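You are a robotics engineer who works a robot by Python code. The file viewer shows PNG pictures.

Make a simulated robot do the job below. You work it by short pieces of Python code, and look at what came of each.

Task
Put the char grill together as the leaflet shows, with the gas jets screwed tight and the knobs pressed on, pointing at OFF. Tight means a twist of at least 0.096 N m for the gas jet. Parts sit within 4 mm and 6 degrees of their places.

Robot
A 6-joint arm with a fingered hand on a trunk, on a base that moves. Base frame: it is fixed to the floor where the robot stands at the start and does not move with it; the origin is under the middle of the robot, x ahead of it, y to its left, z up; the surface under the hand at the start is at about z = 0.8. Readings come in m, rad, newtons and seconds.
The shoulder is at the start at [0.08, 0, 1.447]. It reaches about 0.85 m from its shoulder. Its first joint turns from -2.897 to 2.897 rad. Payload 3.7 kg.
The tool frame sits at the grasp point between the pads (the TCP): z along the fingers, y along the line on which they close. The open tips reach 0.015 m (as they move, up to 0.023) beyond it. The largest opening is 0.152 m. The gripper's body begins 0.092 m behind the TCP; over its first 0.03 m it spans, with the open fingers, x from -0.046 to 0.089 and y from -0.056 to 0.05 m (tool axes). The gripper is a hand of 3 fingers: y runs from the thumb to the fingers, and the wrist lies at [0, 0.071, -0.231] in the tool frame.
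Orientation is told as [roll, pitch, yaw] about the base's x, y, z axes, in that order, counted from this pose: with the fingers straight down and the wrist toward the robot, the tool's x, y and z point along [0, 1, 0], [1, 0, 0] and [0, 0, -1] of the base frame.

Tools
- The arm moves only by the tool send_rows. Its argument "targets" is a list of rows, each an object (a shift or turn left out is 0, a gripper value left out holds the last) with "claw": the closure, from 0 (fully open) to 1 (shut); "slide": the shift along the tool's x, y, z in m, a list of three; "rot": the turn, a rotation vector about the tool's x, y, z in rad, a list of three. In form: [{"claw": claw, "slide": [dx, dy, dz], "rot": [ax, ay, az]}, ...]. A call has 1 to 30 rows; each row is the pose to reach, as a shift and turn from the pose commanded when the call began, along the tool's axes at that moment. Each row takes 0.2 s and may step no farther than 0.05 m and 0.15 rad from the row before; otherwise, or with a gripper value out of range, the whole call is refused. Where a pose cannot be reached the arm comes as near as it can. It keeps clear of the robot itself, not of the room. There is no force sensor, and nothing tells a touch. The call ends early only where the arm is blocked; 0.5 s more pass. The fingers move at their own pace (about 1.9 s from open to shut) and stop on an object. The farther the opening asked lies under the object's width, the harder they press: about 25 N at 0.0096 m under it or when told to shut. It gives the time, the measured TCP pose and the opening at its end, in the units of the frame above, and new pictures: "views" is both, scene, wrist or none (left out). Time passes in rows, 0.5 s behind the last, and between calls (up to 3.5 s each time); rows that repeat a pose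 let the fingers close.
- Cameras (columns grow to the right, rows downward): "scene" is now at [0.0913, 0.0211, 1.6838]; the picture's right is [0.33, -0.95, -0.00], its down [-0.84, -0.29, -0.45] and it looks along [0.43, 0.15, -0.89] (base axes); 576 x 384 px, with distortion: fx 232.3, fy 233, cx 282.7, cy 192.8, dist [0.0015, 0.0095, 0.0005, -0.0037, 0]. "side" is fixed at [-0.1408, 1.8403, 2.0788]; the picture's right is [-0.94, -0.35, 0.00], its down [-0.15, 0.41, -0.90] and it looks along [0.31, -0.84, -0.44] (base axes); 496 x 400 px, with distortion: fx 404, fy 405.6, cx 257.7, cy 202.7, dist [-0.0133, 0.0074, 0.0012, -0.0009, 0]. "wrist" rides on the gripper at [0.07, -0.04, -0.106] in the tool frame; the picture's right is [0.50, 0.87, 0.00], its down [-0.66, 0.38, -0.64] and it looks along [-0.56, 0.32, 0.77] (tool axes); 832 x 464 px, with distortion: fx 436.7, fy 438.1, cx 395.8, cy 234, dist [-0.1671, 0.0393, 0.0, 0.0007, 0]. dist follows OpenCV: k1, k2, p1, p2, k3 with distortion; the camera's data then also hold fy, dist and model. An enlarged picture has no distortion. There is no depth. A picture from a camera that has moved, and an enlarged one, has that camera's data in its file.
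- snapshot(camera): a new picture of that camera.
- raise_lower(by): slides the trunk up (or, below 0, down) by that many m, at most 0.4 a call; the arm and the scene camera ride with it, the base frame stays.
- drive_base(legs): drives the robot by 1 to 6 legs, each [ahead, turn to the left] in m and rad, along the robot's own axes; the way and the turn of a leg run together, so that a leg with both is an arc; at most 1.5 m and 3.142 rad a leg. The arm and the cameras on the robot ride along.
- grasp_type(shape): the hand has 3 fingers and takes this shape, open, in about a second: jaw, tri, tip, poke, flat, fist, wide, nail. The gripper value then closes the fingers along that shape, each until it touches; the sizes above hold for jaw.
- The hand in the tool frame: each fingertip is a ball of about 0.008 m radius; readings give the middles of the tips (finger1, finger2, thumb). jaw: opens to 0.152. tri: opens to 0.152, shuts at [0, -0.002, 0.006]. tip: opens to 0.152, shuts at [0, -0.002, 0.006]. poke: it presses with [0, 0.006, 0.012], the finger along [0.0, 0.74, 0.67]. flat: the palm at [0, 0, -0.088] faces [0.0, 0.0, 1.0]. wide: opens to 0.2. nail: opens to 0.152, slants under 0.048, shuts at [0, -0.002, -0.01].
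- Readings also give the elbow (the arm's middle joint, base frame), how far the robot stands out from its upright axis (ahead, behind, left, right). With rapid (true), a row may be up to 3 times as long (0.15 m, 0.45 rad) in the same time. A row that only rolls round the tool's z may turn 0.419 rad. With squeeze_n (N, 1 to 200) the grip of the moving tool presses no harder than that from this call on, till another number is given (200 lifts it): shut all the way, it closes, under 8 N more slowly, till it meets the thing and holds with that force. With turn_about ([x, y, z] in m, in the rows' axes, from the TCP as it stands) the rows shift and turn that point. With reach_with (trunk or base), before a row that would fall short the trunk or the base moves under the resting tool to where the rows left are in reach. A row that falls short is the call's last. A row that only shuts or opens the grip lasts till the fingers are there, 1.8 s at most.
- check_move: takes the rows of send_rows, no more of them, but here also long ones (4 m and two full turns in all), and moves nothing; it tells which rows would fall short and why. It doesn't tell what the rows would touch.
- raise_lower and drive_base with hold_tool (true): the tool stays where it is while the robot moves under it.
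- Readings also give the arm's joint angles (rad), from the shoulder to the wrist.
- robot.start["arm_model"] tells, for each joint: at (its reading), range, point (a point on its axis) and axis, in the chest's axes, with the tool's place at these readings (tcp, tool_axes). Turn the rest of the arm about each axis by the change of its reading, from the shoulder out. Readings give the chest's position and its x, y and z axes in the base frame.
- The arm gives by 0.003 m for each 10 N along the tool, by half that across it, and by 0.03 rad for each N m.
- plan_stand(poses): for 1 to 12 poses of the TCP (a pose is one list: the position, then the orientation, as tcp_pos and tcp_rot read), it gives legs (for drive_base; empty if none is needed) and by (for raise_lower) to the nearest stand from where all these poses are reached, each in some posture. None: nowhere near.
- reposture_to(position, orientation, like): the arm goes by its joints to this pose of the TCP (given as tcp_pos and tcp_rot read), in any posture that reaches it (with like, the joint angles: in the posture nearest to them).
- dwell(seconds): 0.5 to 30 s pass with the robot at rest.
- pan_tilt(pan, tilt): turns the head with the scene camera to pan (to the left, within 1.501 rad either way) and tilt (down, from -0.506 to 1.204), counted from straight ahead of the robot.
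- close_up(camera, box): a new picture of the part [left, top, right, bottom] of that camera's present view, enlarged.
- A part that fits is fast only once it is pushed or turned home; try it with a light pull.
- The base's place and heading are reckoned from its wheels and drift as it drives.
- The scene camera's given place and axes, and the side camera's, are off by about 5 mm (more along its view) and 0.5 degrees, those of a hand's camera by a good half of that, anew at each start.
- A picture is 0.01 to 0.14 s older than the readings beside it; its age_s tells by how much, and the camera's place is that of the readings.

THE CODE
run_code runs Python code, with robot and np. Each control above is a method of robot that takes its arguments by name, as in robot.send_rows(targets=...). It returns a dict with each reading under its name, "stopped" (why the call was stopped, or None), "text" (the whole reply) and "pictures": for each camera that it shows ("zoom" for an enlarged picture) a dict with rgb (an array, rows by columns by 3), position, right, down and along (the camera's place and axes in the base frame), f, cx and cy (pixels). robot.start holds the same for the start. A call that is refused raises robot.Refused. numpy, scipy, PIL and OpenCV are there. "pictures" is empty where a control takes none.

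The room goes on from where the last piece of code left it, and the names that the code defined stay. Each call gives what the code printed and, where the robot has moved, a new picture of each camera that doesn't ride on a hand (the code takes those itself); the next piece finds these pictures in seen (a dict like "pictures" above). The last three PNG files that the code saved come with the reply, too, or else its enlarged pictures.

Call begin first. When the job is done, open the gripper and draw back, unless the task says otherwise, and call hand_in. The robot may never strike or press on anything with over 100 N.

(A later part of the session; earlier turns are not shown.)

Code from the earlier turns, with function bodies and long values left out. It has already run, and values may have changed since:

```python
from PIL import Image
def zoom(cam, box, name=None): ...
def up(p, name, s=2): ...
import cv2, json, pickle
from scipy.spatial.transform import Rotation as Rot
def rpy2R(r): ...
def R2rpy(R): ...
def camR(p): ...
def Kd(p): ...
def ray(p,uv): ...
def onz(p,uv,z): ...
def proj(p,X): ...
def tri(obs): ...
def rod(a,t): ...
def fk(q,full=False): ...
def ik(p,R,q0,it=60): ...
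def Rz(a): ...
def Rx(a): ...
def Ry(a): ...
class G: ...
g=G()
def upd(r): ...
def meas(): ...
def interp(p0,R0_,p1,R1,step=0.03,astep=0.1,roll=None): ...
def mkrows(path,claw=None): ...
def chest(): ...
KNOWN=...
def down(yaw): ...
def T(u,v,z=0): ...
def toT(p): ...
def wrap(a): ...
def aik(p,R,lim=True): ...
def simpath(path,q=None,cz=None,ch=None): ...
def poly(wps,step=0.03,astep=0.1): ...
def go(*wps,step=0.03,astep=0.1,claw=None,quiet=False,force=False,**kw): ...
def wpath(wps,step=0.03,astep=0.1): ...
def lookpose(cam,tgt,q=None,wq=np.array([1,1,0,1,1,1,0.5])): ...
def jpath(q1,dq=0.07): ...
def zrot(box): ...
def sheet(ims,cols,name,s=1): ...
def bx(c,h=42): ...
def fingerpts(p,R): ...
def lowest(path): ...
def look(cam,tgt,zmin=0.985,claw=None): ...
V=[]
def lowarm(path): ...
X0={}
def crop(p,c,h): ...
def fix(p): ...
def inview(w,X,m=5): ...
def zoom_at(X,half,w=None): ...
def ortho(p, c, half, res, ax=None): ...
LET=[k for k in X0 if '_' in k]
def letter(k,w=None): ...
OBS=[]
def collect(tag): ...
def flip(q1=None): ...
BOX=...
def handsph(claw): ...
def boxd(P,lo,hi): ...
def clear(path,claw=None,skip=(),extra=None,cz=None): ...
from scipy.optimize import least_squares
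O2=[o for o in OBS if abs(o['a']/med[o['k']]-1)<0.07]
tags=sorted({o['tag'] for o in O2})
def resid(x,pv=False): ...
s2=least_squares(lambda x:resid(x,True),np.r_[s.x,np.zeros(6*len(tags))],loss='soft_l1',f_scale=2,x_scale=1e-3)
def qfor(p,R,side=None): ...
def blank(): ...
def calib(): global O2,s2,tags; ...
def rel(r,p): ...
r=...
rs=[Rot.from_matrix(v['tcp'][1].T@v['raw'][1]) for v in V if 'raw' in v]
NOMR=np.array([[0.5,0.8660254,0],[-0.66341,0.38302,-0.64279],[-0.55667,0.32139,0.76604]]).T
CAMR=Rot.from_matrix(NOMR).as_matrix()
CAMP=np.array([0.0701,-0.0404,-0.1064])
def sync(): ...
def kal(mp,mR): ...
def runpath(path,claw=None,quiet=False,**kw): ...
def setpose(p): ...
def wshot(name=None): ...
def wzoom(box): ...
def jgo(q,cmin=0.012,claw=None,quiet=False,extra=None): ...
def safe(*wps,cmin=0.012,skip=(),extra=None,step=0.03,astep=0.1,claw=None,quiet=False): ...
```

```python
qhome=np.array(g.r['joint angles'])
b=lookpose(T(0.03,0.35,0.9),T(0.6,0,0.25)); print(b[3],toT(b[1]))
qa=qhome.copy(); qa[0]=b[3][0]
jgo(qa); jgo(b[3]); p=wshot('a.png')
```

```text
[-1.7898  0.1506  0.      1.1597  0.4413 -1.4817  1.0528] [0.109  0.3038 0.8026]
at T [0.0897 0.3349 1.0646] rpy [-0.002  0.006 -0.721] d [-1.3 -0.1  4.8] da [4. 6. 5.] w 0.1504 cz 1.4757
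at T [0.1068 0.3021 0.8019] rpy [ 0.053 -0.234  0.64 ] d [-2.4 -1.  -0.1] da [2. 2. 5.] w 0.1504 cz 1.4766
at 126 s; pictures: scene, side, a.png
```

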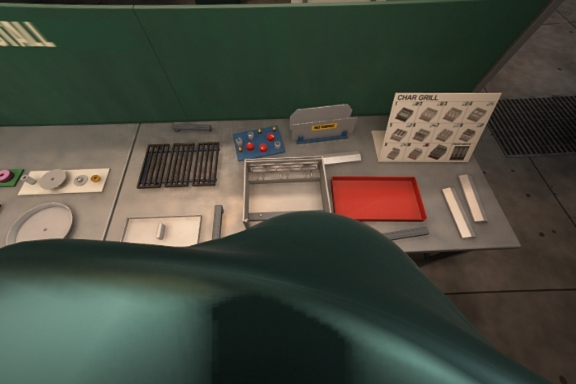

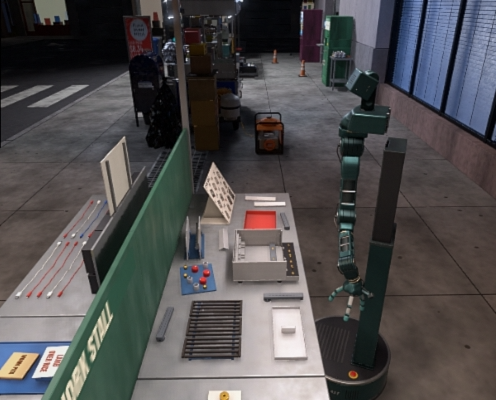

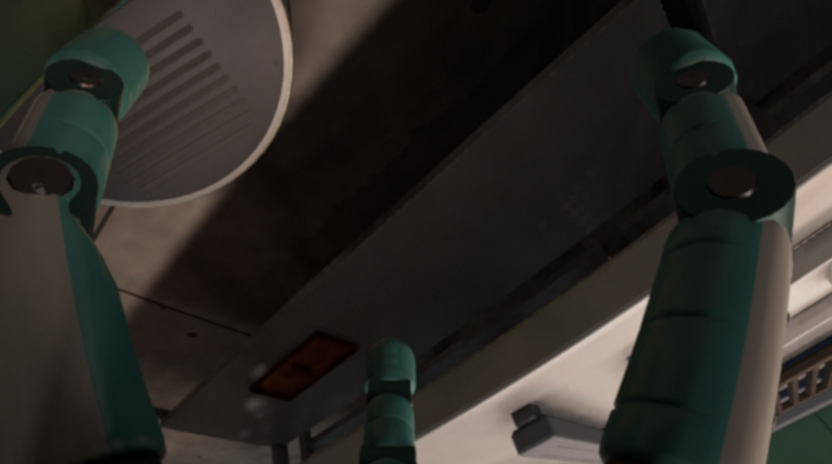

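```python
U1=g.w
b=lookpose(T(-0.05,0.32,0.8),T(0.55,-0.1,0.25)); print(b[3],toT(b[1]))
jgo(b[3]); U2=wshot()
def gam(im,gm=0.5): return (255*(im/255.)**gm).astype('u1')
sheet([gam(U1['rgb']),gam(U2['rgb'])],1,'a.png')
```

```text
[-2.1421  0.2494  0.      0.6012  0.4289 -0.8777  1.3276] [0.036  0.2629 0.7151]
at T [0.0366 0.2628 0.7159] rpy [ 0.008 -0.371  0.531] d [ 0.6 -0.2  0.7] da [0. 1. 2.] w 0.1504 cz 1.4766
at 128 s; pictures: scene, side, a.png
```

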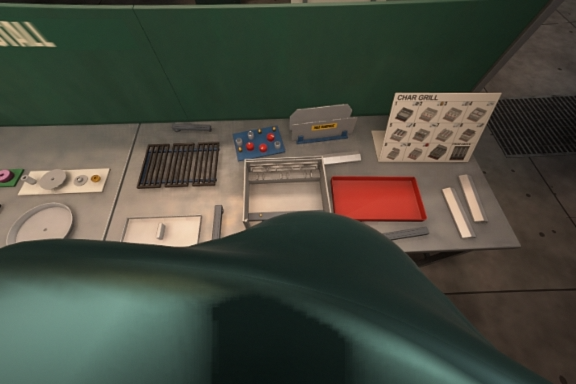

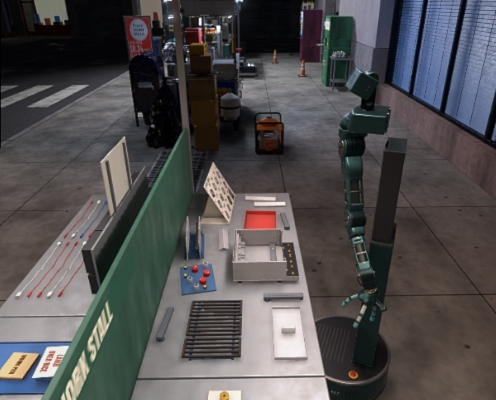

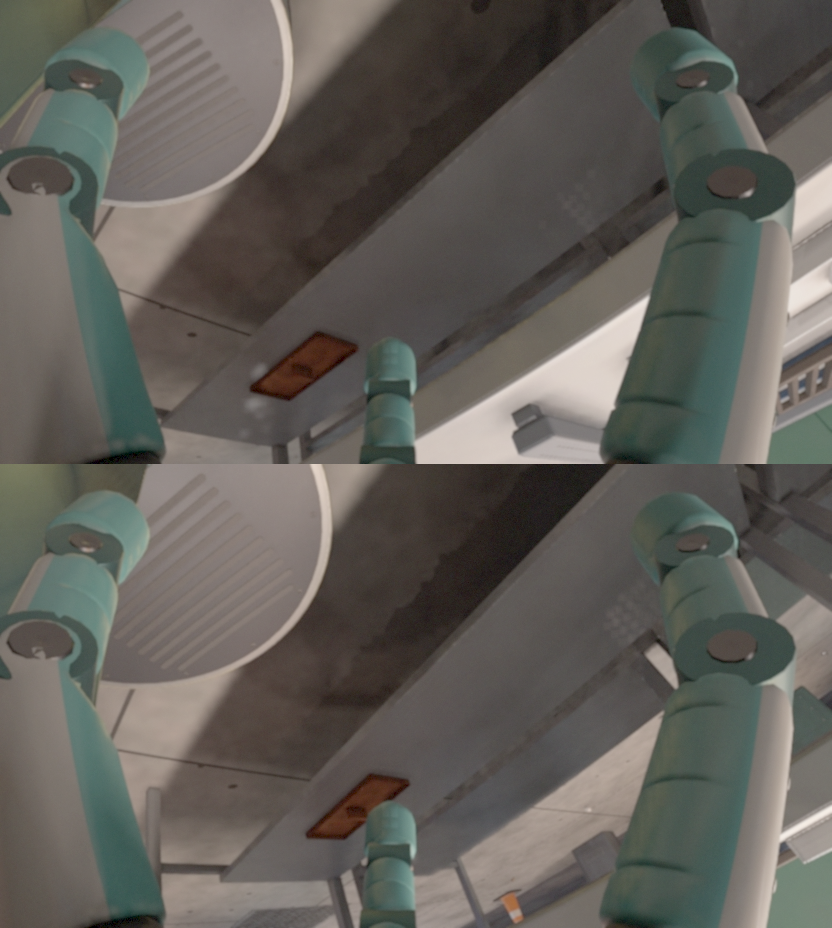

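```python
for a,b in [((318,332),(371,774-464)),((357,347),(409,781-464)),((251,388),(307,834-464)),((162,425),(221,880-464))]:
    X,e=tri([(U1,a),(U2,b)]); print(toT(X),e[0])
for z in (0.15,0.2,0.25):
    print(z,[toT(onz(U1,uv,z))[:2].round(3) for uv in [(251,336),(440,167),(625,3)]],[toT(onz(U2,uv,z))[:2].round(3) for uv in [(310,779-464),(480,607-464),(628,3)]])
print('leg',toT(onz(U2,(153,790-464),0)))
print('base rim', [toT(onz(U1,uv,0.25))[:2].round(3) for uv in [(293,60),(270,135),(200,195),(110,205)]])
jgo(qa); jgo(qhome); blank()
```

```text
[ 0.6486 -0.3277  0.2768] 0.0015852970754447083
[ 0.7788 -0.3274  0.2816] 0.001950034573806998
[ 0.658  -0.6498  0.2702] 0.001559162743252485
[ 0.5594 -1.0397  0.244 ] 0.0008271835122573929
0.15 [array([ 0.615, -0.579]), array([0.624, 0.149]), array([0.627, 0.648])] [array([ 0.636, -0.547]), array([0.652, 0.129]), array([0.679, 0.531])]
0.2 [array([ 0.576, -0.517]), array([0.584, 0.162]), array([0.587, 0.628])] [array([ 0.584, -0.48 ]), array([0.598, 0.143]), array([0.623, 0.515])]
0.25 [array([ 0.537, -0.455]), array([0.545, 0.176]), array([0.547, 0.608])] [array([ 0.531, -0.414]), array([0.544, 0.158]), array([0.568, 0.499])]
leg [ 0.3093 -0.9242  0.    ]
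base rim [array([0.206, 0.165]), array([0.255, 0.04 ]), array([ 0.225, -0.133]), array([ 0.104, -0.243])]
at T [0.092  0.3351 1.0597] rpy [ 0.     0.    -0.725] d [ 1.1 -0.9 -0.3] da [1. 0. 1.] w 0.1504 cz 1.4766
at T [ 0.4359 -0.0467  1.0568] rpy [-0.004 -0.002 -2.306] d [-2.  -0.4 -3.2] da [ 1.  3. -7.] w 0.1504 cz 1.4766
at 138 s; pictures: scene, side, a.png
```

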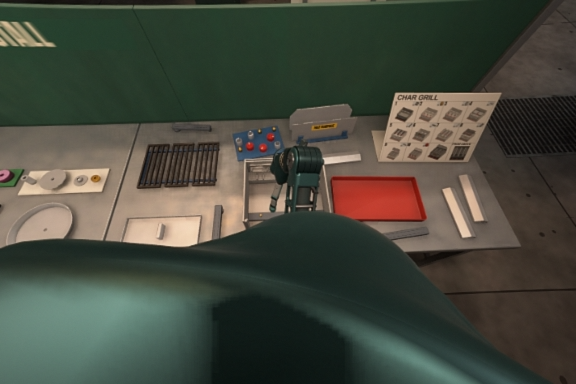

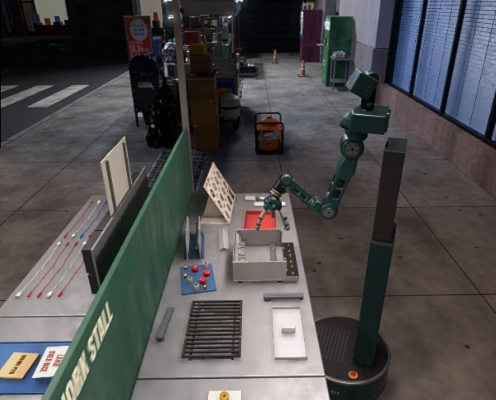

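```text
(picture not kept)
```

```python
Lw={k:X0[k].copy() for k in LET}
d=sum(Lw[k+'_L']-Lw[k+'_R'] for k in ['LO','HI','OFF']); TH=float(np.arctan2(-d[0],d[1])); print('TH',TH)
g.O=Lw['OFF_M']*[1,1,0]-Rz(TH)@np.array([0.3685,0,0])
def T(u,v,z=0): return g.O+Rz(TH)@np.array([u,v,z],float)
def toT(p): return (np.array(p)-g.O)@Rz(TH)
def dT(d): return np.array(d)@Rz(TH)
import inspect
src=None
LM={k:toT(Lw[k]) for k in LET}
for k in LET: LM[k][2]=0.8457
print(LM)
for k in BOX: BOX[k]=(list(np.array(BOX[k][0])+[0,0.046,0]),list(np.array(BOX[k][1])+[0,0.046,0]))
def runpath(path,claw=None,quiet=False,**kw):
    i=0
    while i<len(path):
        n=min(30,len(path)-i); tot=0;m=0;Rp=g.R
        for p,R in path[i:i+n]:
            tot+=Rot.from_matrix(Rp.T@R).magnitude();Rp=R
            if tot>2.9: break
            m+=1
        seg=path[i:i+m]
        r=upd(robot.send_rows(targets=mkrows(seg,claw),**kw)); i+=m
        L=np.linalg.norm(seg[-1][0]-g.p); A=Rot.from_matrix(seg[-1][1]@g.R.T).magnitude()
        g.p,g.R=seg[-1]; g.Pp+=0.01+(L/0.3)**2*0.6+A*A*0.1; g.Pr+=0.003+0.05*A*A+0.1*L
        if claw is not None: g.claw=claw
        mp,mR=meas(); dp=mp-g.p; da=Rot.from_matrix(mR@g.R.T).as_rotvec(); g.dp,g.da=dT(dp),dT(da)
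        extra=[l for l in r['text'].split('\n') if l.split(':')[0] not in KNOWN]
        if r['stopped'] or extra: print('!!',r['stopped'],extra)
        if r['stopped'] or np.linalg.norm(dp)>0.02:
            print('off by',dp,da); sync(); raise RuntimeError('move ended short')
        if g.free: kal(mp,mR)
    if not quiet: print('at T',toT(mp),'yaw %.1f'%np.degrees(wrap(r['tcp_rot'][2]-TH)),'d',(g.dp*1000).round(1),'da',(g.da*1000).round(0),'w',r['width'],'cz',r['chest position'][2])
    return r
def DN(deg): return down(TH+np.radians(deg))
def letter(k,w=None,win=(0.010,0.016)):
    X=T(*LM[k]); z=zoom_at(X,0.02,w); im,P=ortho(z,X,win,0.0001)
    f=im.astype(float); s=f[...,0]-(f[...,2] if k[0]!='O' else 0)
    lo,hi=np.percentile(s,30),np.percentile(s,97); m=(s>(lo+hi)/2).astype('u1')
    n,lab,st,ce=cv2.connectedComponentsWithStats(m); keep=np.zeros_like(m)
    for i in range(1,n):
        x,y,ww,hh,a=st[i]
        if a>300 and x>0 and y>0 and x+ww<m.shape[1] and y+hh<m.shape[0]: keep[lab==i]=1
    if keep.sum()==0: return None,0,im,z
    return P[keep>0].mean(0),int(keep.sum()),im,z
AREA={'LO':4300,'HI':6700,'OF':5400}
def pnp(w=None,show=False):
    # pose of the camera from the lettering; returns correction (rot about camera, shift) in the base frame
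    w=g.w if w is None else w; obs=[];ims=[]
    for k in LET:
        if not inview(w,T(*LM[k]),20): continue
        X,a,im,z=letter(k,w); ims.append(im)
        if X is not None and abs(a/AREA[k[:2]]-1)<0.1: obs.append((T(*LM[k]),(X-z['position'])@camR(z)))
    if show and ims: sheet(ims,3,'a.png',0.5)
    if len(obs)<2: print('pnp: too few',len(obs)); return None
    o,R=w['position'],camR(w)
    def f(e):
        R2=Rot.from_rotvec(e[3:]).as_matrix()@R; out=[]
        for P,v in obs:
            Xc=(P-o-e[:3])@R2; out+=list((Xc[:2]/Xc[2]-v[:2]/v[2])*Xc[2]/0.00005)
        return np.r_[out,e[:2]/0.005,e[2]/0.001,e[3:5]/0.002,e[5]/0.01]
    s=least_squares(f,np.zeros(6),x_scale=1e-3,loss='soft_l1',f_scale=2)
    print('pnp n',len(obs),'rms %.3f'%(np.std(f(s.x)[:-6])*0.05),'shift',(dT(s.x[:3])*1000).round(1),'rot',(dT(s.x[3:])*1000).round(1))
    return s.x
def applyc(p,e):
    if e is None: return p
    R=Rot.from_rotvec(e[3:]).as_matrix()@camR(p); p['position']=p['position']+e[:3]; p['right'],p['down'],p['along']=R.T; return p
def tiles(usepnp=True,n=3):
    w=wshot(); e=pnp() if usepnp else None; out=[]
    for i in range(n):
        for j in range(n):
            x0=40+i*752/n; y0=j*464/n
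            out.append(applyc(wzoom([max(0,x0-12),max(0,y0-8),min(832,x0+752/n+12),min(464,y0+464/n+8)]),e))
    ww=applyc(dict(w),e); ww['tiles']=out; ww['frame']=(g.O.copy(),TH); return ww
def orthoT(w,c,half,res):
    O,th=w.get('frame',(g.O,TH)); A=Rz(th); cc=O+A@np.array(c,float)
    im,P=ortho(w,cc,half,res,A)
    for t in w.get('tiles',[]):
        t2=dict(t); t2['rgb']=np.dstack([t['rgb'],np.full(t['rgb'].shape[:2],255,'u1')]); i2,_=ortho(t2,cc,half,res,A)
        m=i2[...,3]==255; im[m]=i2[...,:3][m]
    return im
def grid(im,c,half,res,step=0.01,lab=2,gm=1.0):
    im=np.ascontiguousarray(gam(im,gm)); hu,hv=(half,half) if np.isscalar(half) else half; H,W=im.shape[:2]; ov=im.copy()
    for k in range(int(np.ceil((c[0]-hu)/step)),int(np.floor((c[0]+hu)/step))+1):
        y=int(round((H-1)/2-(k*step-c[0])/res)); cv2.line(ov,(0,y),(W,y),(0,255,255),1)
        if k%lab==0: cv2.putText(im,'%d'%round(k*step*1000),(1,y-2),0,0.4,(0,255,0),1); cv2.putText(ov,'%d'%round(k*step*1000),(1,y-2),0,0.4,(0,255,0),1)
    for k in range(int(np.ceil((c[1]-hv)/step)),int(np.floor((c[1]+hv)/step))+1):
        x=int(round((W-1)/2-(k*step-c[1])/res)); cv2.line(ov,(x,0),(x,H),(0,255,255),1)
        if k%lab==0: cv2.putText(im,'%d'%round(k*step*1000),(x+2,11),0,0.4,(0,255,0),1); cv2.putText(ov,'%d'%round(k*step*1000),(x+2,11),0,0.4,(0,255,0),1)
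    return cv2.addWeighted(im,0.75,ov,0.25,0)
def og(w,c,half,res,step=0.01,lab=2,gm=1.0): return grid(orthoT(w,c,half,res),c,half,res,step,lab,gm)
def save(im,n='a.png'): Image.fromarray(im).save(n)
def lookT(cam,tgt,cmin=0.012):
    b=lookpose(T(*cam),T(*tgt))
    if b is None: raise RuntimeError('no look pose')
    jgo(b[3],cmin)
lookT((0.49,0.0,1.22),(0.49,0,0.85))
E1=tiles()
save(og(E1,(0.47,0,0.957),(0.19,0.18),0.0004))
```

```text
TH 0.3734003960408164
{'LO_R': array([ 0.3375, -0.1322,  0.8457]), 'HI_R': array([ 0.3378, -0.073 ,  0.8457]), 'OFF_R': array([ 0.3685, -0.1022,  0.8457]), 'LO_M': array([ 0.3375, -0.0301,  0.8457]), 'HI_M': array([0.3378, 0.0292, 0.8457]), 'OFF_M': array([0.3685, 0.    , 0.8457]), 'LO_L': array([0.3375, 0.072 , 0.8457]), 'HI_L': array([0.3377, 0.1313, 0.8457]), 'OFF_L': array([0.3685, 0.1021, 0.8457])}
at T [ 0.4975 -0.0011  1.0872] yaw -131.9 d [1.3 0.6 0.5] da [0. 5. 0.] w 0.1504 cz 1.4766
pnp n 7 rms 0.023 shift [-0.6  0.2  0.8] rot [2.  1.3 0.9]
at 140 s; pictures: scene, side, a.png
```

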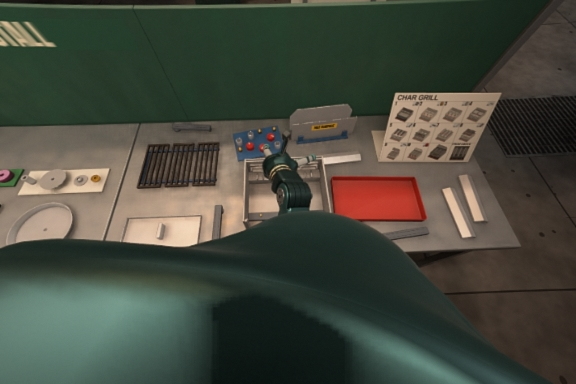

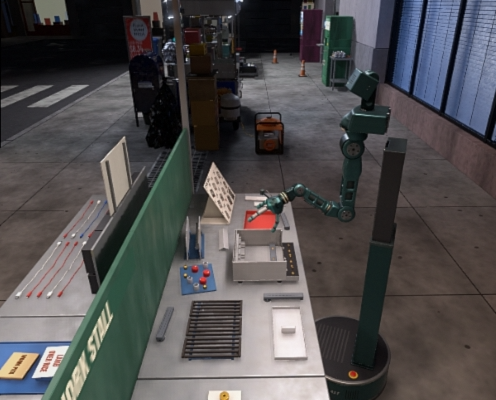

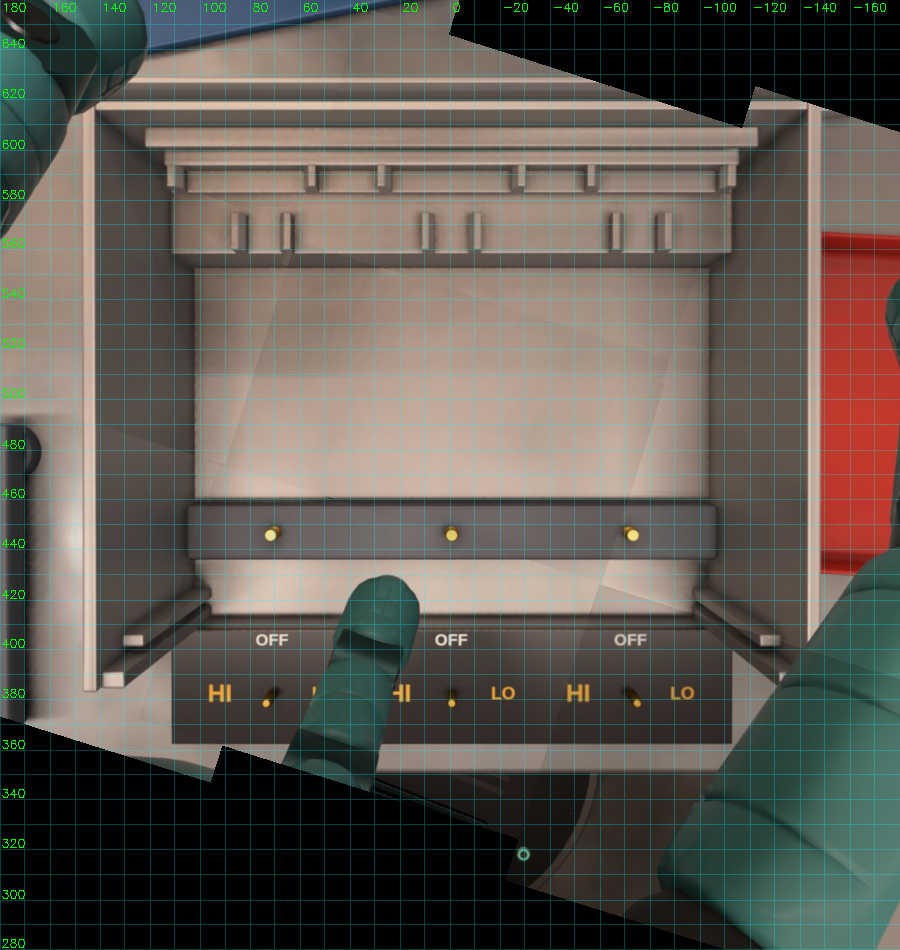

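```python
lookT((0.30,0.03,1.16),(0.48,0,0.87))
E2=tiles()
save(og(E2,(0.52,0,0.935),(0.17,0.18),0.0004))
save(og(E1,(0.50,0,0.935),(0.17,0.18),0.0004),'b.png')
print(toT(E1['position']),toT(E2['position']))
```

```text
Traceback (most recent call last):
  File "code40", line 2, in <module>
    lookT((0.30,0.03,1.16),(0.48,0,0.87))
    ~~~~~^^^^^^^^^^^^^^^^^^^^^^^^^^^^^^^^
  File "code39", line 96, in lookT
    jgo(b[3],cmin)
    ~~~^^^^^^^^^^^
  File "code35", line 51, in jgo
    if 'would fall' in t: raise RuntimeError(t)
                          ^^^^^^^^^^^^^^^^^^^^^
RuntimeError: would fall short: row 15, 16, 17, 18, 19, 20, 21, 22, 23, 24, 25, 26 (row 15: the arm would meet the robot's body; short by 0.003 m and 0.017 rad; no clear posture reaches the last pose from here; it does with the base -0.1 m ahead and 0.0 to the left; it does with the tool turned by [0.087, -0.227, 0.087] rad about the base axes; with reach_with the robot looks for a place from which the rows are in reach)
fingertips at the last pose, as now bent (base frame): [[0.398, 0.052, 1.094], [0.341, 0.103, 0.969], [0.354, 0.192, 1.085]]
at 140 s; pictures: scene, side
```

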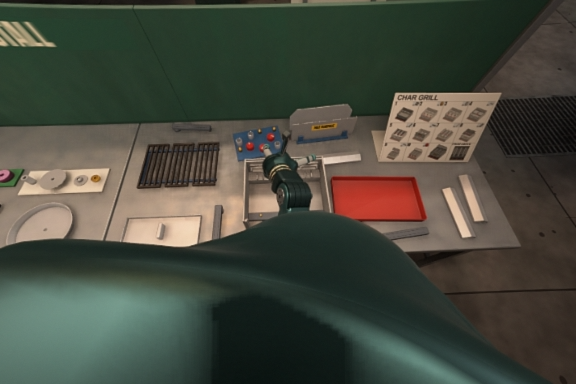

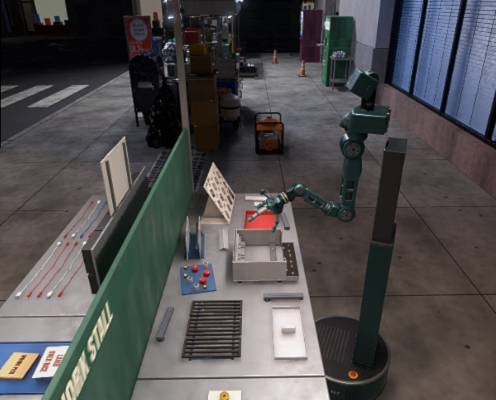

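```python
def lookall(cam,tgt):
    cam=np.array(cam,float);a=np.array(tgt,float)-cam;a/=np.linalg.norm(a)
    x=np.cross(a,[0.01,0.02,1]);x/=np.linalg.norm(x);y=np.cross(a,x)
    c,C=chest(); q=np.array(g.r['joint angles']); out=[]
    for ro in np.radians(np.arange(0,360,10)):
        R=np.array([x,y,a]).T@Rz(ro)@CAMR.T; p=cam-R@CAMP
        for qq,m,k in aik(C.T@(p-c),C.T@R):
            if m>0.1 and k==(1,-1) and qq[3]>0.4 and qq[5]<-0.2: out.append((np.abs((qq-q)*[1,1,0,1,1,1,0.7]).sum(),qq))
    return [q for d,q in sorted(out,key=lambda x:x[0])]
def lookT(cam,tgt,cmin=0.012,extra=None):
    err=[]
    for q in lookall(T(*cam),T(*tgt)):
        path=jpath(q); cl=clear(path,extra=extra)
        if cl[0]<cmin: err.append(cl); continue
        sub=path[::-1][::int(np.ceil(len(path)/28))][::-1]
        t=robot.check_move(targets=mkrows(sub))['text']
        if 'would fall' in t: err.append('self'); continue
        return runpath(path)
    raise RuntimeError('no look pose %s'%err)
for cam in [(0.32,0.05,1.15),(0.35,0.1,1.15),(0.38,0.12,1.15)]:
    try: lookT(cam,(0.48,0,0.87)); break
    except RuntimeError as e: print(e)
E2=tiles()
save(og(E2,(0.52,0,0.935),(0.17,0.18),0.0004))
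save(og(E1,(0.50,0,0.935),(0.17,0.18),0.0004),'b.png')
print(toT(E1['position']),toT(E2['position']))
```

```text
at T [0.3882 0.036  1.0383] yaw -65.5 d [-1.3  1.7  1.2] da [ 3. -1. -2.] w 0.1504 cz 1.4766
pnp n 6 rms 0.061 shift [ 1.2 -0.9  0.1] rot [ 2.   0.8 -0.6]
[ 0.4884 -0.001   1.2192] [0.3228 0.0466 1.1492]
at 146 s; pictures: scene, side, a.png, b.png
```

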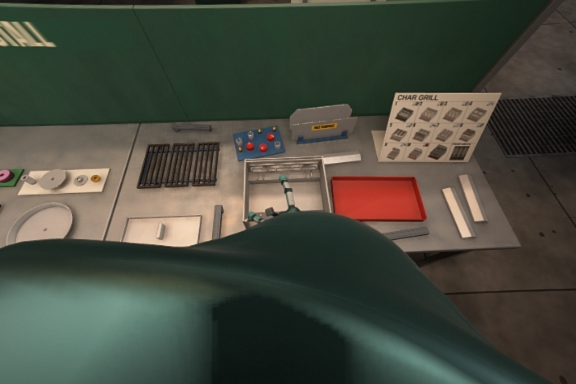

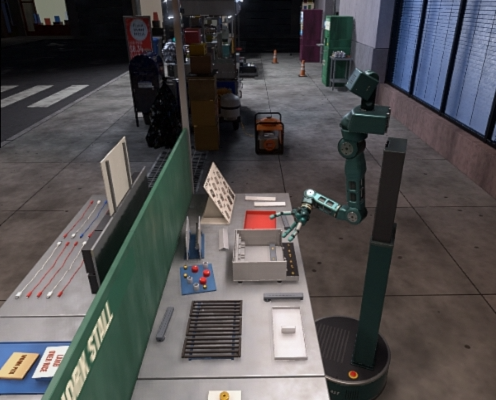

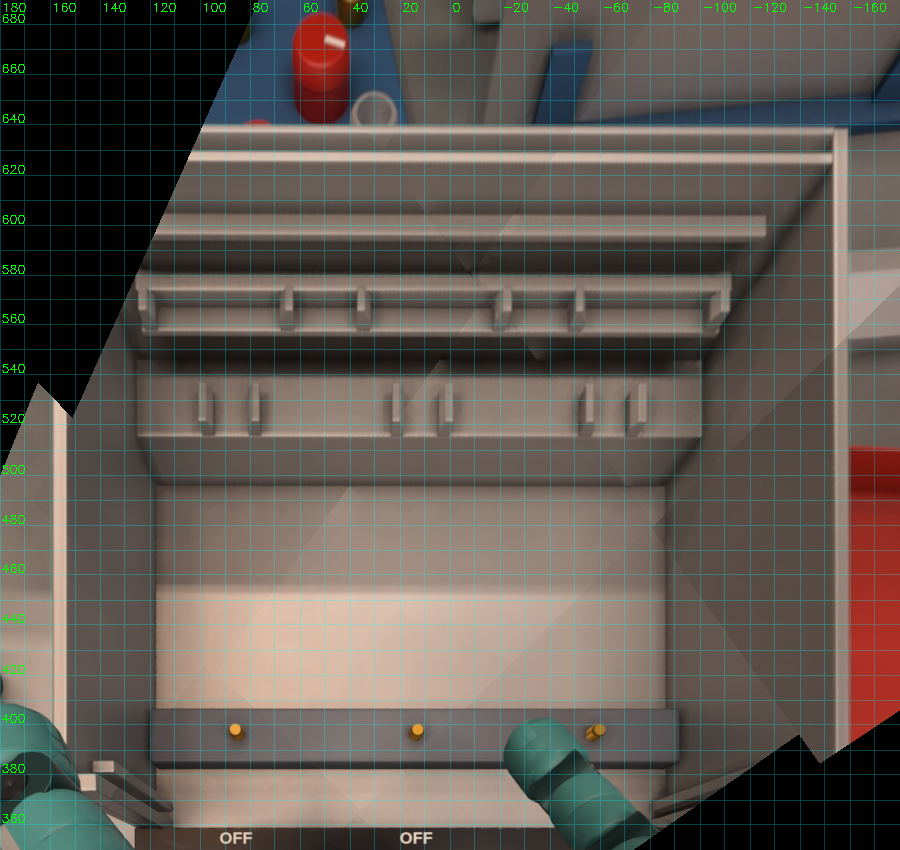

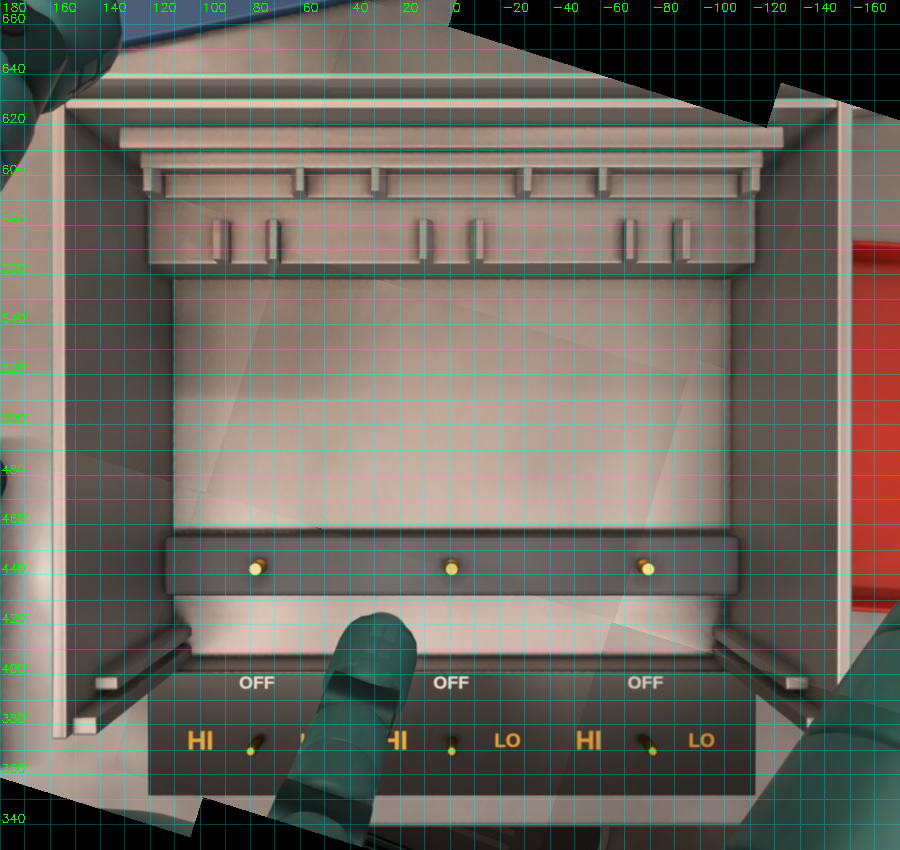

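```python
def oray(w,c,half,res,xy):
    hu,hv=(half,half) if np.isscalar(half) else half; H,W=round(2*hu/res),round(2*hv/res)
    P=np.array([c[0]+((H-1)/2-xy[1])*res,c[1]+((W-1)/2-xy[0])*res,c[2]])
    O,th=w.get('frame',(g.O,TH)); o=(w['position']-O)@Rz(th); v=P-o; return o,v/np.linalg.norm(v)
def trir(rs):
    A=np.zeros((3,3));b=np.zeros(3)
    for o,v in rs: M=np.eye(3)-np.outer(v,v);A+=M;b+=M@o
    X=np.linalg.solve(A,b); return X,max(np.linalg.norm(np.cross(X-o,v)) for o,v in rs)
def rz(r,z): o,v=r; return o+v*(z-o[2])/v[2]
sa=(E2,(0.52,0,0.935),(0.17,0.18),0.0004); sb=(E1,(0.50,0,0.935),(0.17,0.18),0.0004)
for n,a,b in [('studL',(235,729.5),(255,569)),('studM',(417.5,730),(451.5,568.5)),('studR',(599.5,730),(648,569)),
 ('manif back L',(150,709),(166,537)),('manif front L',(150,762),(166,595)),('manif back R',(680,710),(738,537)),
 ('floor back L',(156,486),(174,279)),('floor back R',(665,487),(730,279)),
 ('ledge1 front L',(137,435),(149,262)),('ledge1 front R',(702,436),(755,262)),
 ('guide ML top back',(396,384),(423,219)),('guide ML top front',(396,424),(423,259)),('guide MR top back',(449,384),(480,219)),('guide MR top front',(449,424),(480,259)),
 ('guide LL top back',(202,383),(216,219)),('guide LR top back',(256,383),(273,219)),('guide RL',(589,384),(630,219)),('guide RR',(643,384),(686,219)),
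 ('ledge2 front L',(142,330),(146,196)),('ledge2 front R',(719,332),(757,197)),
 ('g2 ML top front',(360,316),(375,190)),('g2 MR top front',(507,317),(527,190)),('g2 ML top back',(360,289),(375,168)),('g2 LR',(285,315),(299,190)),('g2 RL',(581,317),(603,190)),
 ('rail front R',(731,291),(762,166)),('rail back R',(731,274),(762,152)),
 ('ledge3 front R',(766,236),(783,147)),('ledge3 back R',(766,216),(783,128)),
 ('inner back wall top R',(833,162),(838,107)),('postL inner',(103.5,766),(106,683)),('postL outer',(87,782),(85,725))]:
    X,e=trir([oray(*sa,a),oray(*sb,b)]); print('%-22s'%n,(X*1000).round(1),round(e*1000,1))
```

```text
studL                  [428.2 101.6 849. ] 0.1
studM                  [428.3  -0.8 848. ] 0.1
studR                  [ 428.1 -103.3  848.3] 0.1
manif back L           [443.7 152.5 838.6] 0.2
manif front L          [412.7 152.2 839.3] 0.3
manif back R           [ 443.5 -154.8  838. ] 0.3
floor back L           [585.8 154.3 822.7] 0.2
floor back R           [ 586.  -156.5  821.7] 0.0
ledge1 front L         [586.  153.5 857. ] 0.0
ledge1 front R         [ 586.3 -155.7  856.1] 0.2
guide ML top back      [604.9  13.3 866. ] 0.1
guide ML top front     [585.5  13.3 864.2] 0.2
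guide MR top back      [605.  -14.9 865.9] 0.1
guide MR top front     [585.6 -15.1 864.1] 0.1
guide LL top back      [604.6 115.8 866.9] 0.2
guide LR top back      [604.6  87.4 867. ] 0.3
guide RL               [605.2 -89.3 865.7] 0.3
guide RR               [ 605.  -117.4  866. ] 0.0
ledge2 front L         [607.5 139.8 890.1] 0.8
ledge2 front R         [ 608.1 -142.3  888.2] 0.7
g2 ML top front        [608.7  34.  894.8] 0.2
g2 MR top front        [608.8 -35.8 894.3] 0.5
g2 ML top back         [617.4  33.9 898.1] 0.1
g2 LR                  [608.7  69.1 895. ] 0.3
g2 RL                  [608.6 -70.7 894.4] 0.7
rail front R           [ 619.3 -142.   895.7] 0.2
rail back R            [ 624.9 -140.8  897.8] 0.5
ledge3 front R         [ 619.1 -141.9  916.4] 0.2
ledge3 back R          [ 626.9 -141.5  917.1] 0.3
inner back wall top R  [ 628.2 -156.1  932.7] 0.5
postL inner            [389.6 147.9 913.2] 0.1
postL outer            [378.2 147.5 930.7] 0.5
at 146 s; pictures: none, as the robot has not moved
```

```python
g.O=T(0,-0.0008,0)
for k in LET: LM[k][1]+=0.0008
def toolcam():
    R=CAMR@Rot.from_rotvec(g.dr).as_matrix(); return CAMP+CAMR@g.dt,R
def tray_(p,uv):
    o,R=toolcam(); v=R@(camR(p).T@ray(p,uv)); return o,v
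jgo(qfor(T(0.44,0.0,1.03),DN(-120)))
ims=[]
for cl in [0.9,0.8,0.7]:
    runpath([(g.p,g.R)]*5,claw=cl); w=wshot(); z=wzoom([20,60,420,300]); ims.append(z); print(np.array(g.r['fingertips']))
sheet([z['rgb'] for z in ims],2,'a.png')
```

```text
at T [0.4401 0.0013 1.0296] yaw -119.8 d [-0.1  1.2 -0.6] da [-1. -4.  3.] w 0.1504 cz 1.4766
at T [ 0.44   -0.0002  1.0294] yaw -119.8 d [-0.1 -0.8 -0.6] da [-1. -3.  2.] w 0.0147 cz 1.4766
[[ 0.0128  0.0081  0.006 ]
 [-0.0126  0.0086  0.006 ]
 [ 0.0011 -0.0157  0.0061]]
at T [ 0.44   -0.0002  1.0294] yaw -119.8 d [-0.1 -0.6 -0.3] da [-1. -2.  2.] w 0.0303 cz 1.4766
[[ 0.02    0.0122  0.0059]
 [-0.0198  0.0128  0.0054]
 [-0.0002 -0.0238  0.0058]]
at T [ 0.44   -0.0002  1.0294] yaw -119.8 d [-0.1 -0.5 -0.2] da [-1. -2.  1.] w 0.0446 cz 1.4766
[[ 0.0268  0.0162  0.0057]
 [-0.0269  0.0163  0.0061]
 [ 0.0003 -0.0309  0.0061]]
at 158 s; pictures: scene, side, a.png
```

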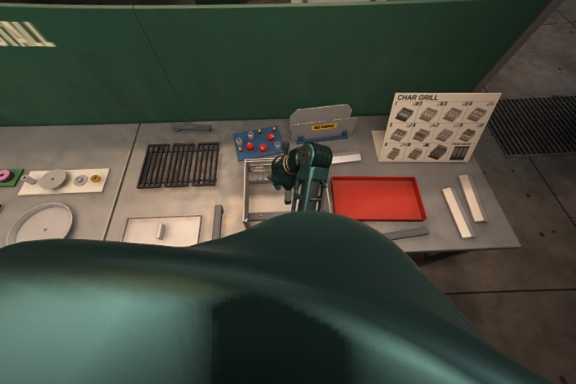

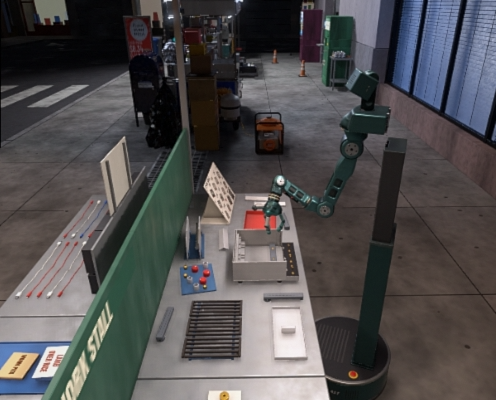

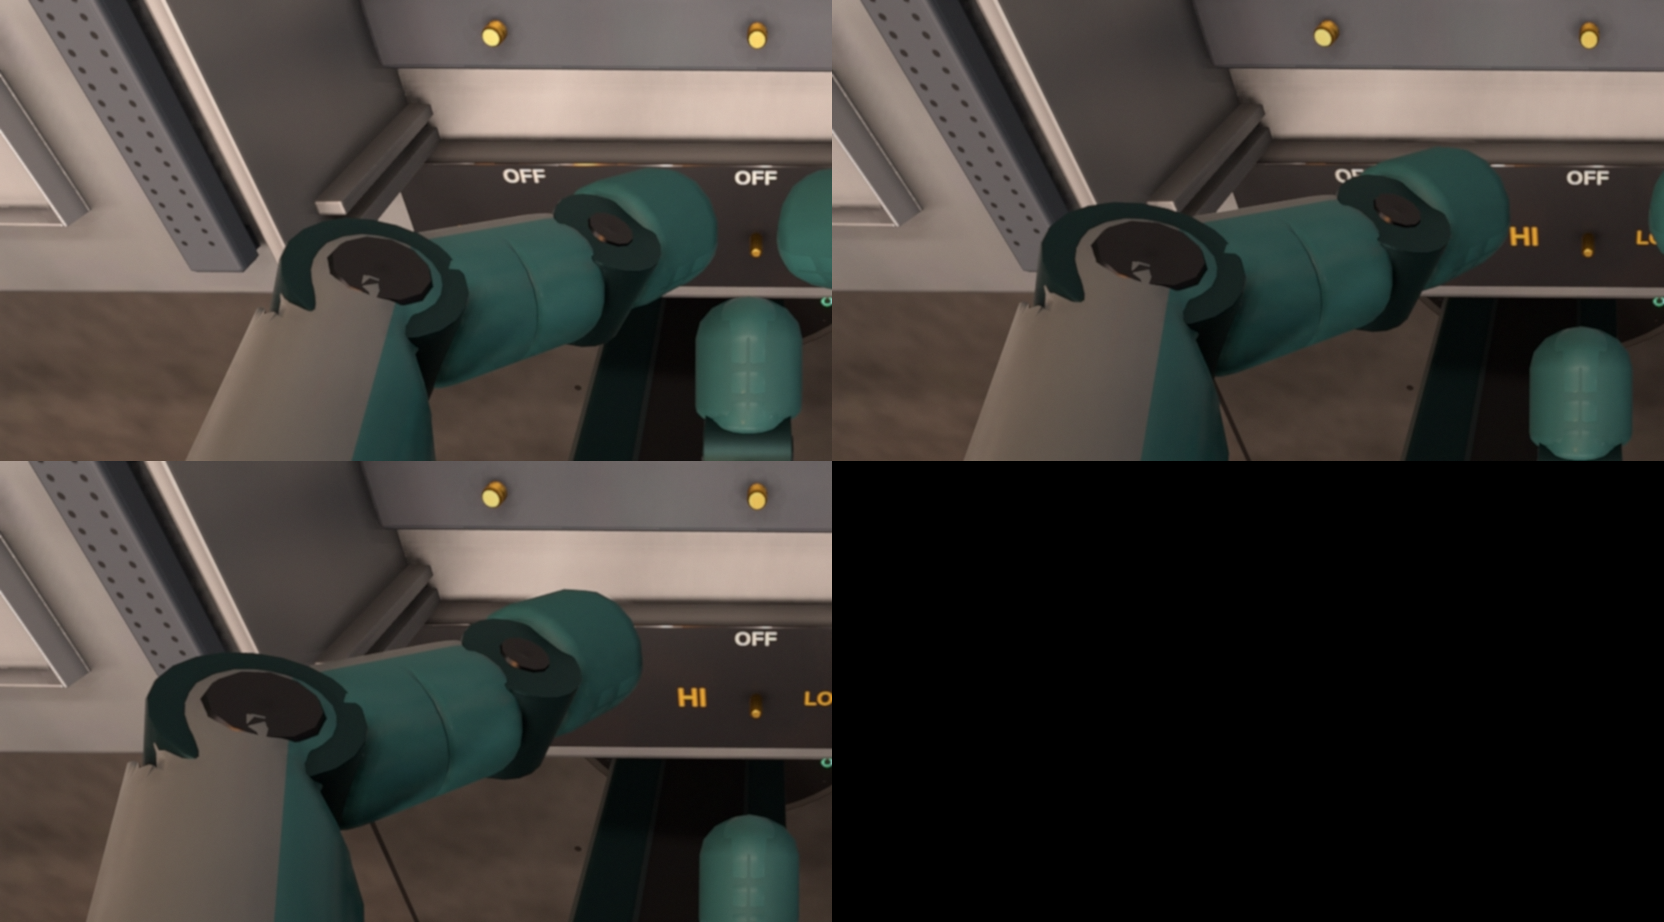

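```python
for z,pts in zip(ims,[[(379,270),(281,262),(609,228),(716,235)],[(1149-832,255),(1042-832,250),(1397-832,210),(1509-832,215)],[(263,706-461),(146,703-461),(524,655-461),(642,655-461)]]):
    o=[]
    for uv,xx in zip(pts,[0.0095,0.009,0.008,0.0]):
        a,v=tray_(z,uv); o.append(((a+v*(xx-a[0])/v[0])*1000).round(1))
    print(o)
z=ims[0]
for uv in [(696,365),(802,365)]:
    a,v=tray_(z,uv); print(((a+v*(0.004-a[2])/v[2])*1000).round(1), Rz(np.radians(30))@(a+v*(0.004-a[2])/v[2])*1000)
blank()
```

```text
[array([  9.5, -50.5, -41.1]), array([  9. , -58.5, -44.9]), array([  8. , -28.3, -12. ]), array([ 0. , -7.4, 14.1])]
[array([  9.5, -56.2, -42.5]), array([  9. , -63.9, -46.8]), array([  8. , -35.1, -12.6]), array([  0. , -15.8,  14.4])]
[array([  9.5, -60.6, -44.1]), array([  9. , -68.2, -48.8]), array([  8. , -41.1, -13.3]), array([  0. , -23.3,  15.7])]
[-23.7   1.1   4. ] [-21.0663 -10.891    4.    ]
[-12.7  19.8   4. ] [-20.8984  10.7854   4.    ]
at 158 s; pictures: a.png
```

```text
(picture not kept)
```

```python
def handsph(claw):
    rt=0.008+0.076*(1-claw); rk=np.interp(claw,[0,0.5,0.7,0.8,0.9,1],[0.078,0.068,0.0606,0.056,0.0505,0.046]); rm=np.interp(claw,[0,0.7,0.8,0.9,1],[0.083,0.041,0.035,0.0283,0.021])
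    P=[[0,0,-0.132,0.052],[0.07,-0.04,-0.112,0.021],[0.05,-0.03,-0.14,0.025],[0,0.03,-0.18,0.042],[0,0.071,-0.231,0.045]]
    for a in np.radians([30,150,270]):
        for r_,z_,s_ in [(rt,0.006,0.0085),(rm,-0.012,0.0095),((rm+rk)/2,-0.027,0.01),(rk,-0.042,0.011),((rk+0.045)/2,-0.064,0.0115),(0.045,-0.085,0.012)]:
            P.append([r_*np.cos(a),r_*np.sin(a),z_,s_])
    return np.array(P)
BOX={'table':([0.268,-0.95,0.7],[1.0,2,0.81]),
 'wallL':([0.376,0.1545,0.8],[0.64,0.160,0.934]),'wallR':([0.376,-0.160,0.8],[0.64,-0.1545,0.934]),'wallB':([0.6265,-0.16,0.8],[0.64,0.16,0.934]),
 'postLi':([0.387,0.143,0.8],[0.392,0.155,0.914]),'postRi':([0.387,-0.155,0.8],[0.392,-0.143,0.914]),
 'postLo':([0.375,0.143,0.8],[0.381,0.155,0.932]),'postRo':([0.375,-0.155,0.8],[0.381,-0.143,0.932]),
 'ledge1':([0.586,-0.155,0.8],[0.63,0.155,0.867]),'ledge2':([0.607,-0.142,0.8],[0.63,0.142,0.898]),'ledge3':([0.619,-0.142,0.8],[0.63,0.142,0.917]),
 'manif':([0.4127,-0.155,0.8],[0.4437,0.155,0.8385]),'panel':([0.303,-0.16,0.8],[0.378,0.16,0.8457]),
 'rack':([0.79,-0.40,0.8],[0.93,-0.03,0.95]),'leaflet':([0.68,-0.92,0.8],[0.9,-0.46,1.1]),'wall':([0.985,-3,0],[1.1,3,1.5])}
runpath([(g.p,g.R)]*2,claw=0.0,quiet=True)
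lookT((0.58,0.10,1.17),(0.80,0.13,0.82))
M1=tiles(False)
save(og(M1,(0.81,0.10,0.815),(0.17,0.2),0.0004))
```

```text
at T [0.6543 0.1126 1.0597] yaw -57.7 d [-0.  -2.  -0.3] da [ 2.  1. -0.] w 0.1505 cz 1.4766
at 165 s; pictures: scene, side, a.png
```

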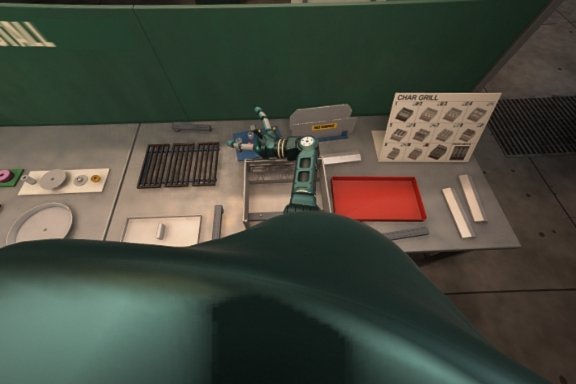

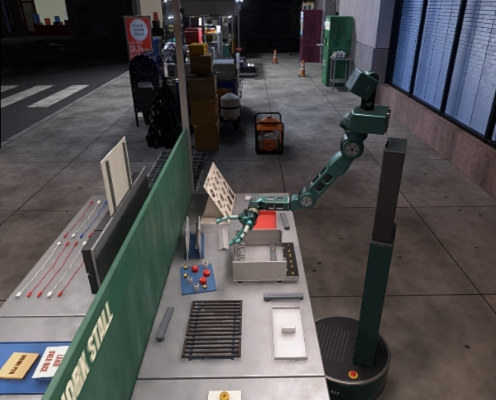

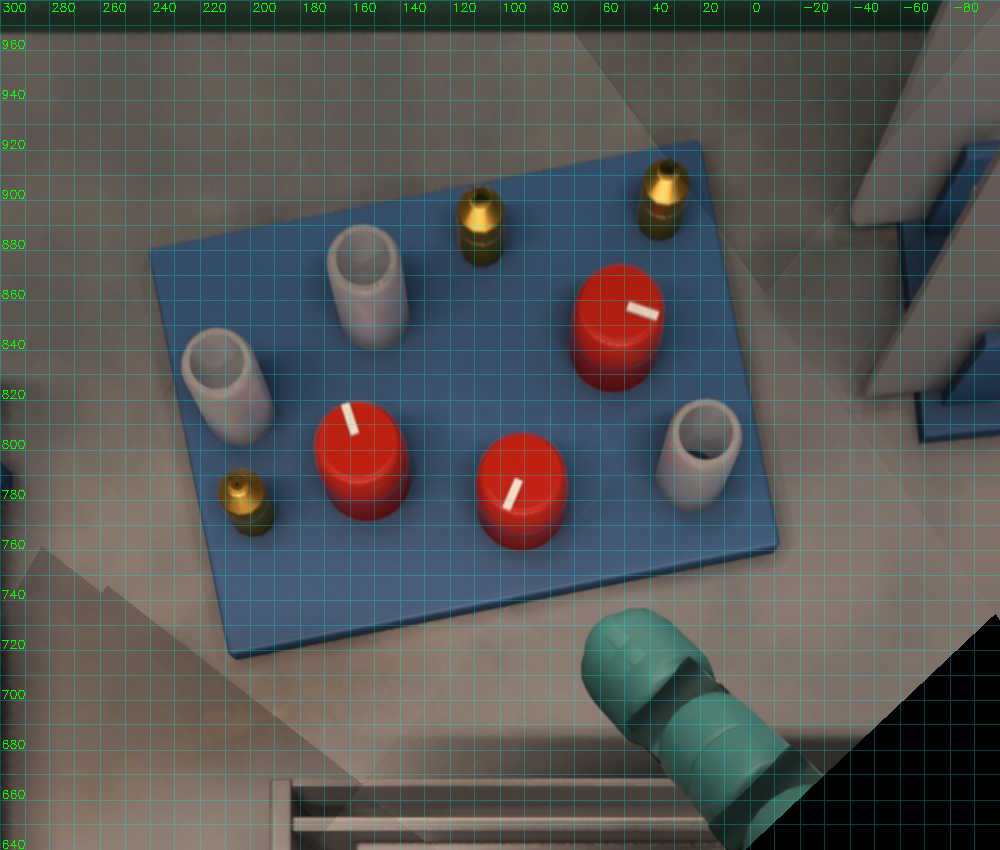

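```python
def basepose():
    x,y,h=g.r['robot x, y, heading']; return toT([x,y,0])[:2], np.degrees(wrap(h-TH))
def drive(*legs):
    r=upd(robot.drive_base(legs=[[float(a),float(b)] for a,b in legs])); sync()
    extra=[l for l in r['text'].split('\n') if l.split(':')[0] not in KNOWN]
    print('base',basepose(),'stopped',r['stopped'],extra,'tcp',toT(g.p))
def trunk(z):
    by=z-g.r['chest position'][2]
    while abs(by)>0.004:
        b=float(np.clip(by,-0.4,0.4)); r=upd(robot.raise_lower(by=b)); by-=b
        if r['stopped']: print(r['text']); break
    mp,mR=meas(); g.p=mp; g.Pp=1.0; kal(mp,mR); g.Pp=1.0
    print('chest',g.r['chest position'][2],'tcp',toT(g.p))
print(basepose())
jgo(qfor(T(0.52,0.0,1.10),DN(-140)))
drive([0,np.radians(10)-wrap(g.r['robot x, y, heading'][2]-TH)])
drive([0.20,0])
blank()
```

```text
(array([-0.0028,  0.0469]), np.float64(-21.336970982139153))
at T [0.5218 0.0003 1.1015] yaw -139.8 d [1.6 0.1 1.3] da [1. 0. 3.] w 0.1505 cz 1.4766
base (array([0.0015, 0.044 ]), np.float64(9.831933072977632)) stopped None [] tcp [0.4691 0.2744 1.1004]
base (array([0.1928, 0.0758]), np.float64(9.602749954925303)) stopped None [] tcp [0.6616 0.3057 1.1016]
at 176 s; pictures: scene, side, a.png
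```

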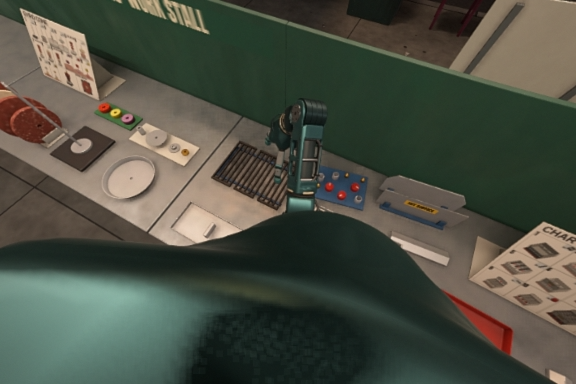

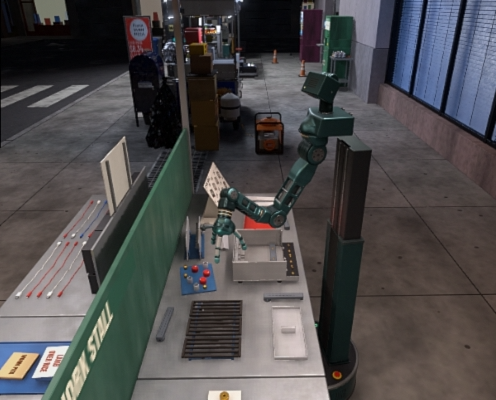

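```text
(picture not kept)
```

```python
def loc(win=(0.016,0.022),show=False):
    # shift my table axes so that the lettering lies where the model has it
    global TH
    w=wshot(); 
    for it in range(2):
        A=[];B=[];ims=[]
        for k in LET:
            if not inview(w,T(*LM[k]),20): continue
            X,a,im,z=letter(k,w,win if it==0 else (0.010,0.016)); ims.append(im)
            if X is not None and abs(a/AREA[k[:2]]-1)<0.12: A.append(LM[k][:2]);B.append(toT(X)[:2])
        if show and ims: sheet(ims,3,'a.png',0.5)
        if len(A)<2: print('loc: too few',len(A)); return False
        A,B=np.array(A),np.array(B); a,b=A-A.mean(0),B-B.mean(0)
        th=np.arctan2((a[:,0]*b[:,1]-a[:,1]*b[:,0]).sum(),(a*b).sum())
        R2=Rz(th)[:2,:2]; t=B.mean(0)-R2@A.mean(0)
        res=np.abs(A@R2.T+t-B).max()
        g.O=T(t[0],t[1],0); TH=TH+th
        print('loc n',len(A),'shift mm',((B.mean(0)-A.mean(0))*1000).round(1),'rot deg %.2f'%np.degrees(th),'res %.2f'%(res*1000),'scale %.4f'%np.sqrt((b*b).sum()/(a*a).sum()))
        if np.abs(B.mean(0)-A.mean(0)).max()<0.002 and abs(th)<0.01: break
    return True
safe((T(0.62,0.02,1.06),DN(-122)))
loc(); save(g.w['rgb'])
```

```text
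at T [0.6198 0.0199 1.0589] yaw -121.9 d [-0.2 -0.1 -1.1] da [4. 2. 2.] w 0.1505 cz 1.4762
loc n 4 shift mm [0.1 0.6] rot deg 0.18 res 0.17 scale 0.9988
at 179 s; pictures: scene, side, a.png
```

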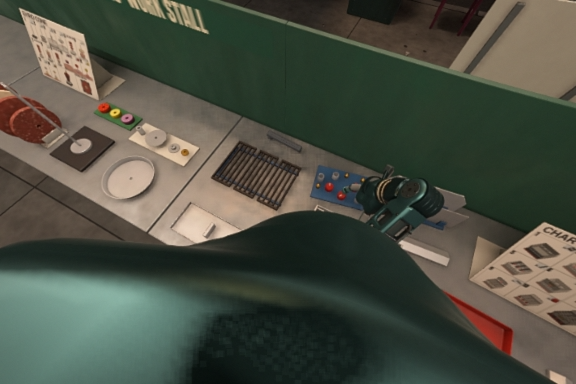

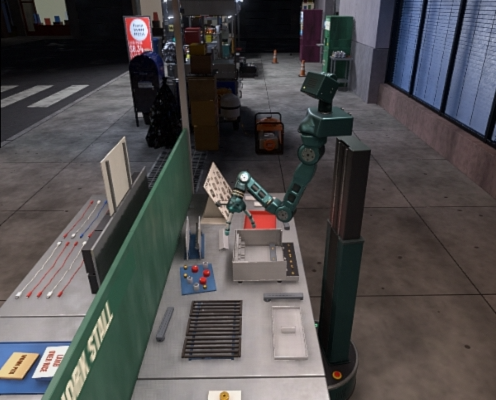

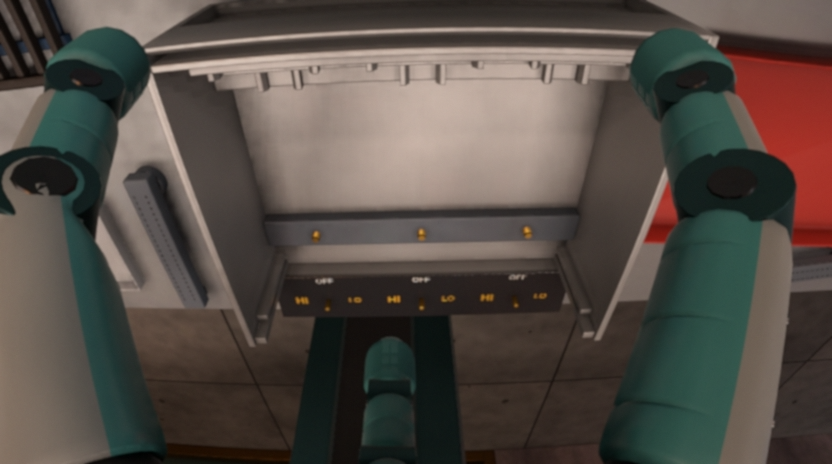

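```python
lookT((0.78,0.02,1.13),(0.83,0.06,0.81))
M2=tiles(False)
s2_=(M2,(0.84,0.06,0.805),(0.15,0.2),0.0004); save(og(*s2_))
print(toT(M2['position']))
```

```text
at T [0.8073 0.0341 1.001 ] yaw -145.1 d [1.3 0.9 1.2] da [-1.  2.  2.] w 0.1505 cz 1.4762
[0.779  0.0199 1.1276]
at 184 s; pictures: scene, side, a.png
```

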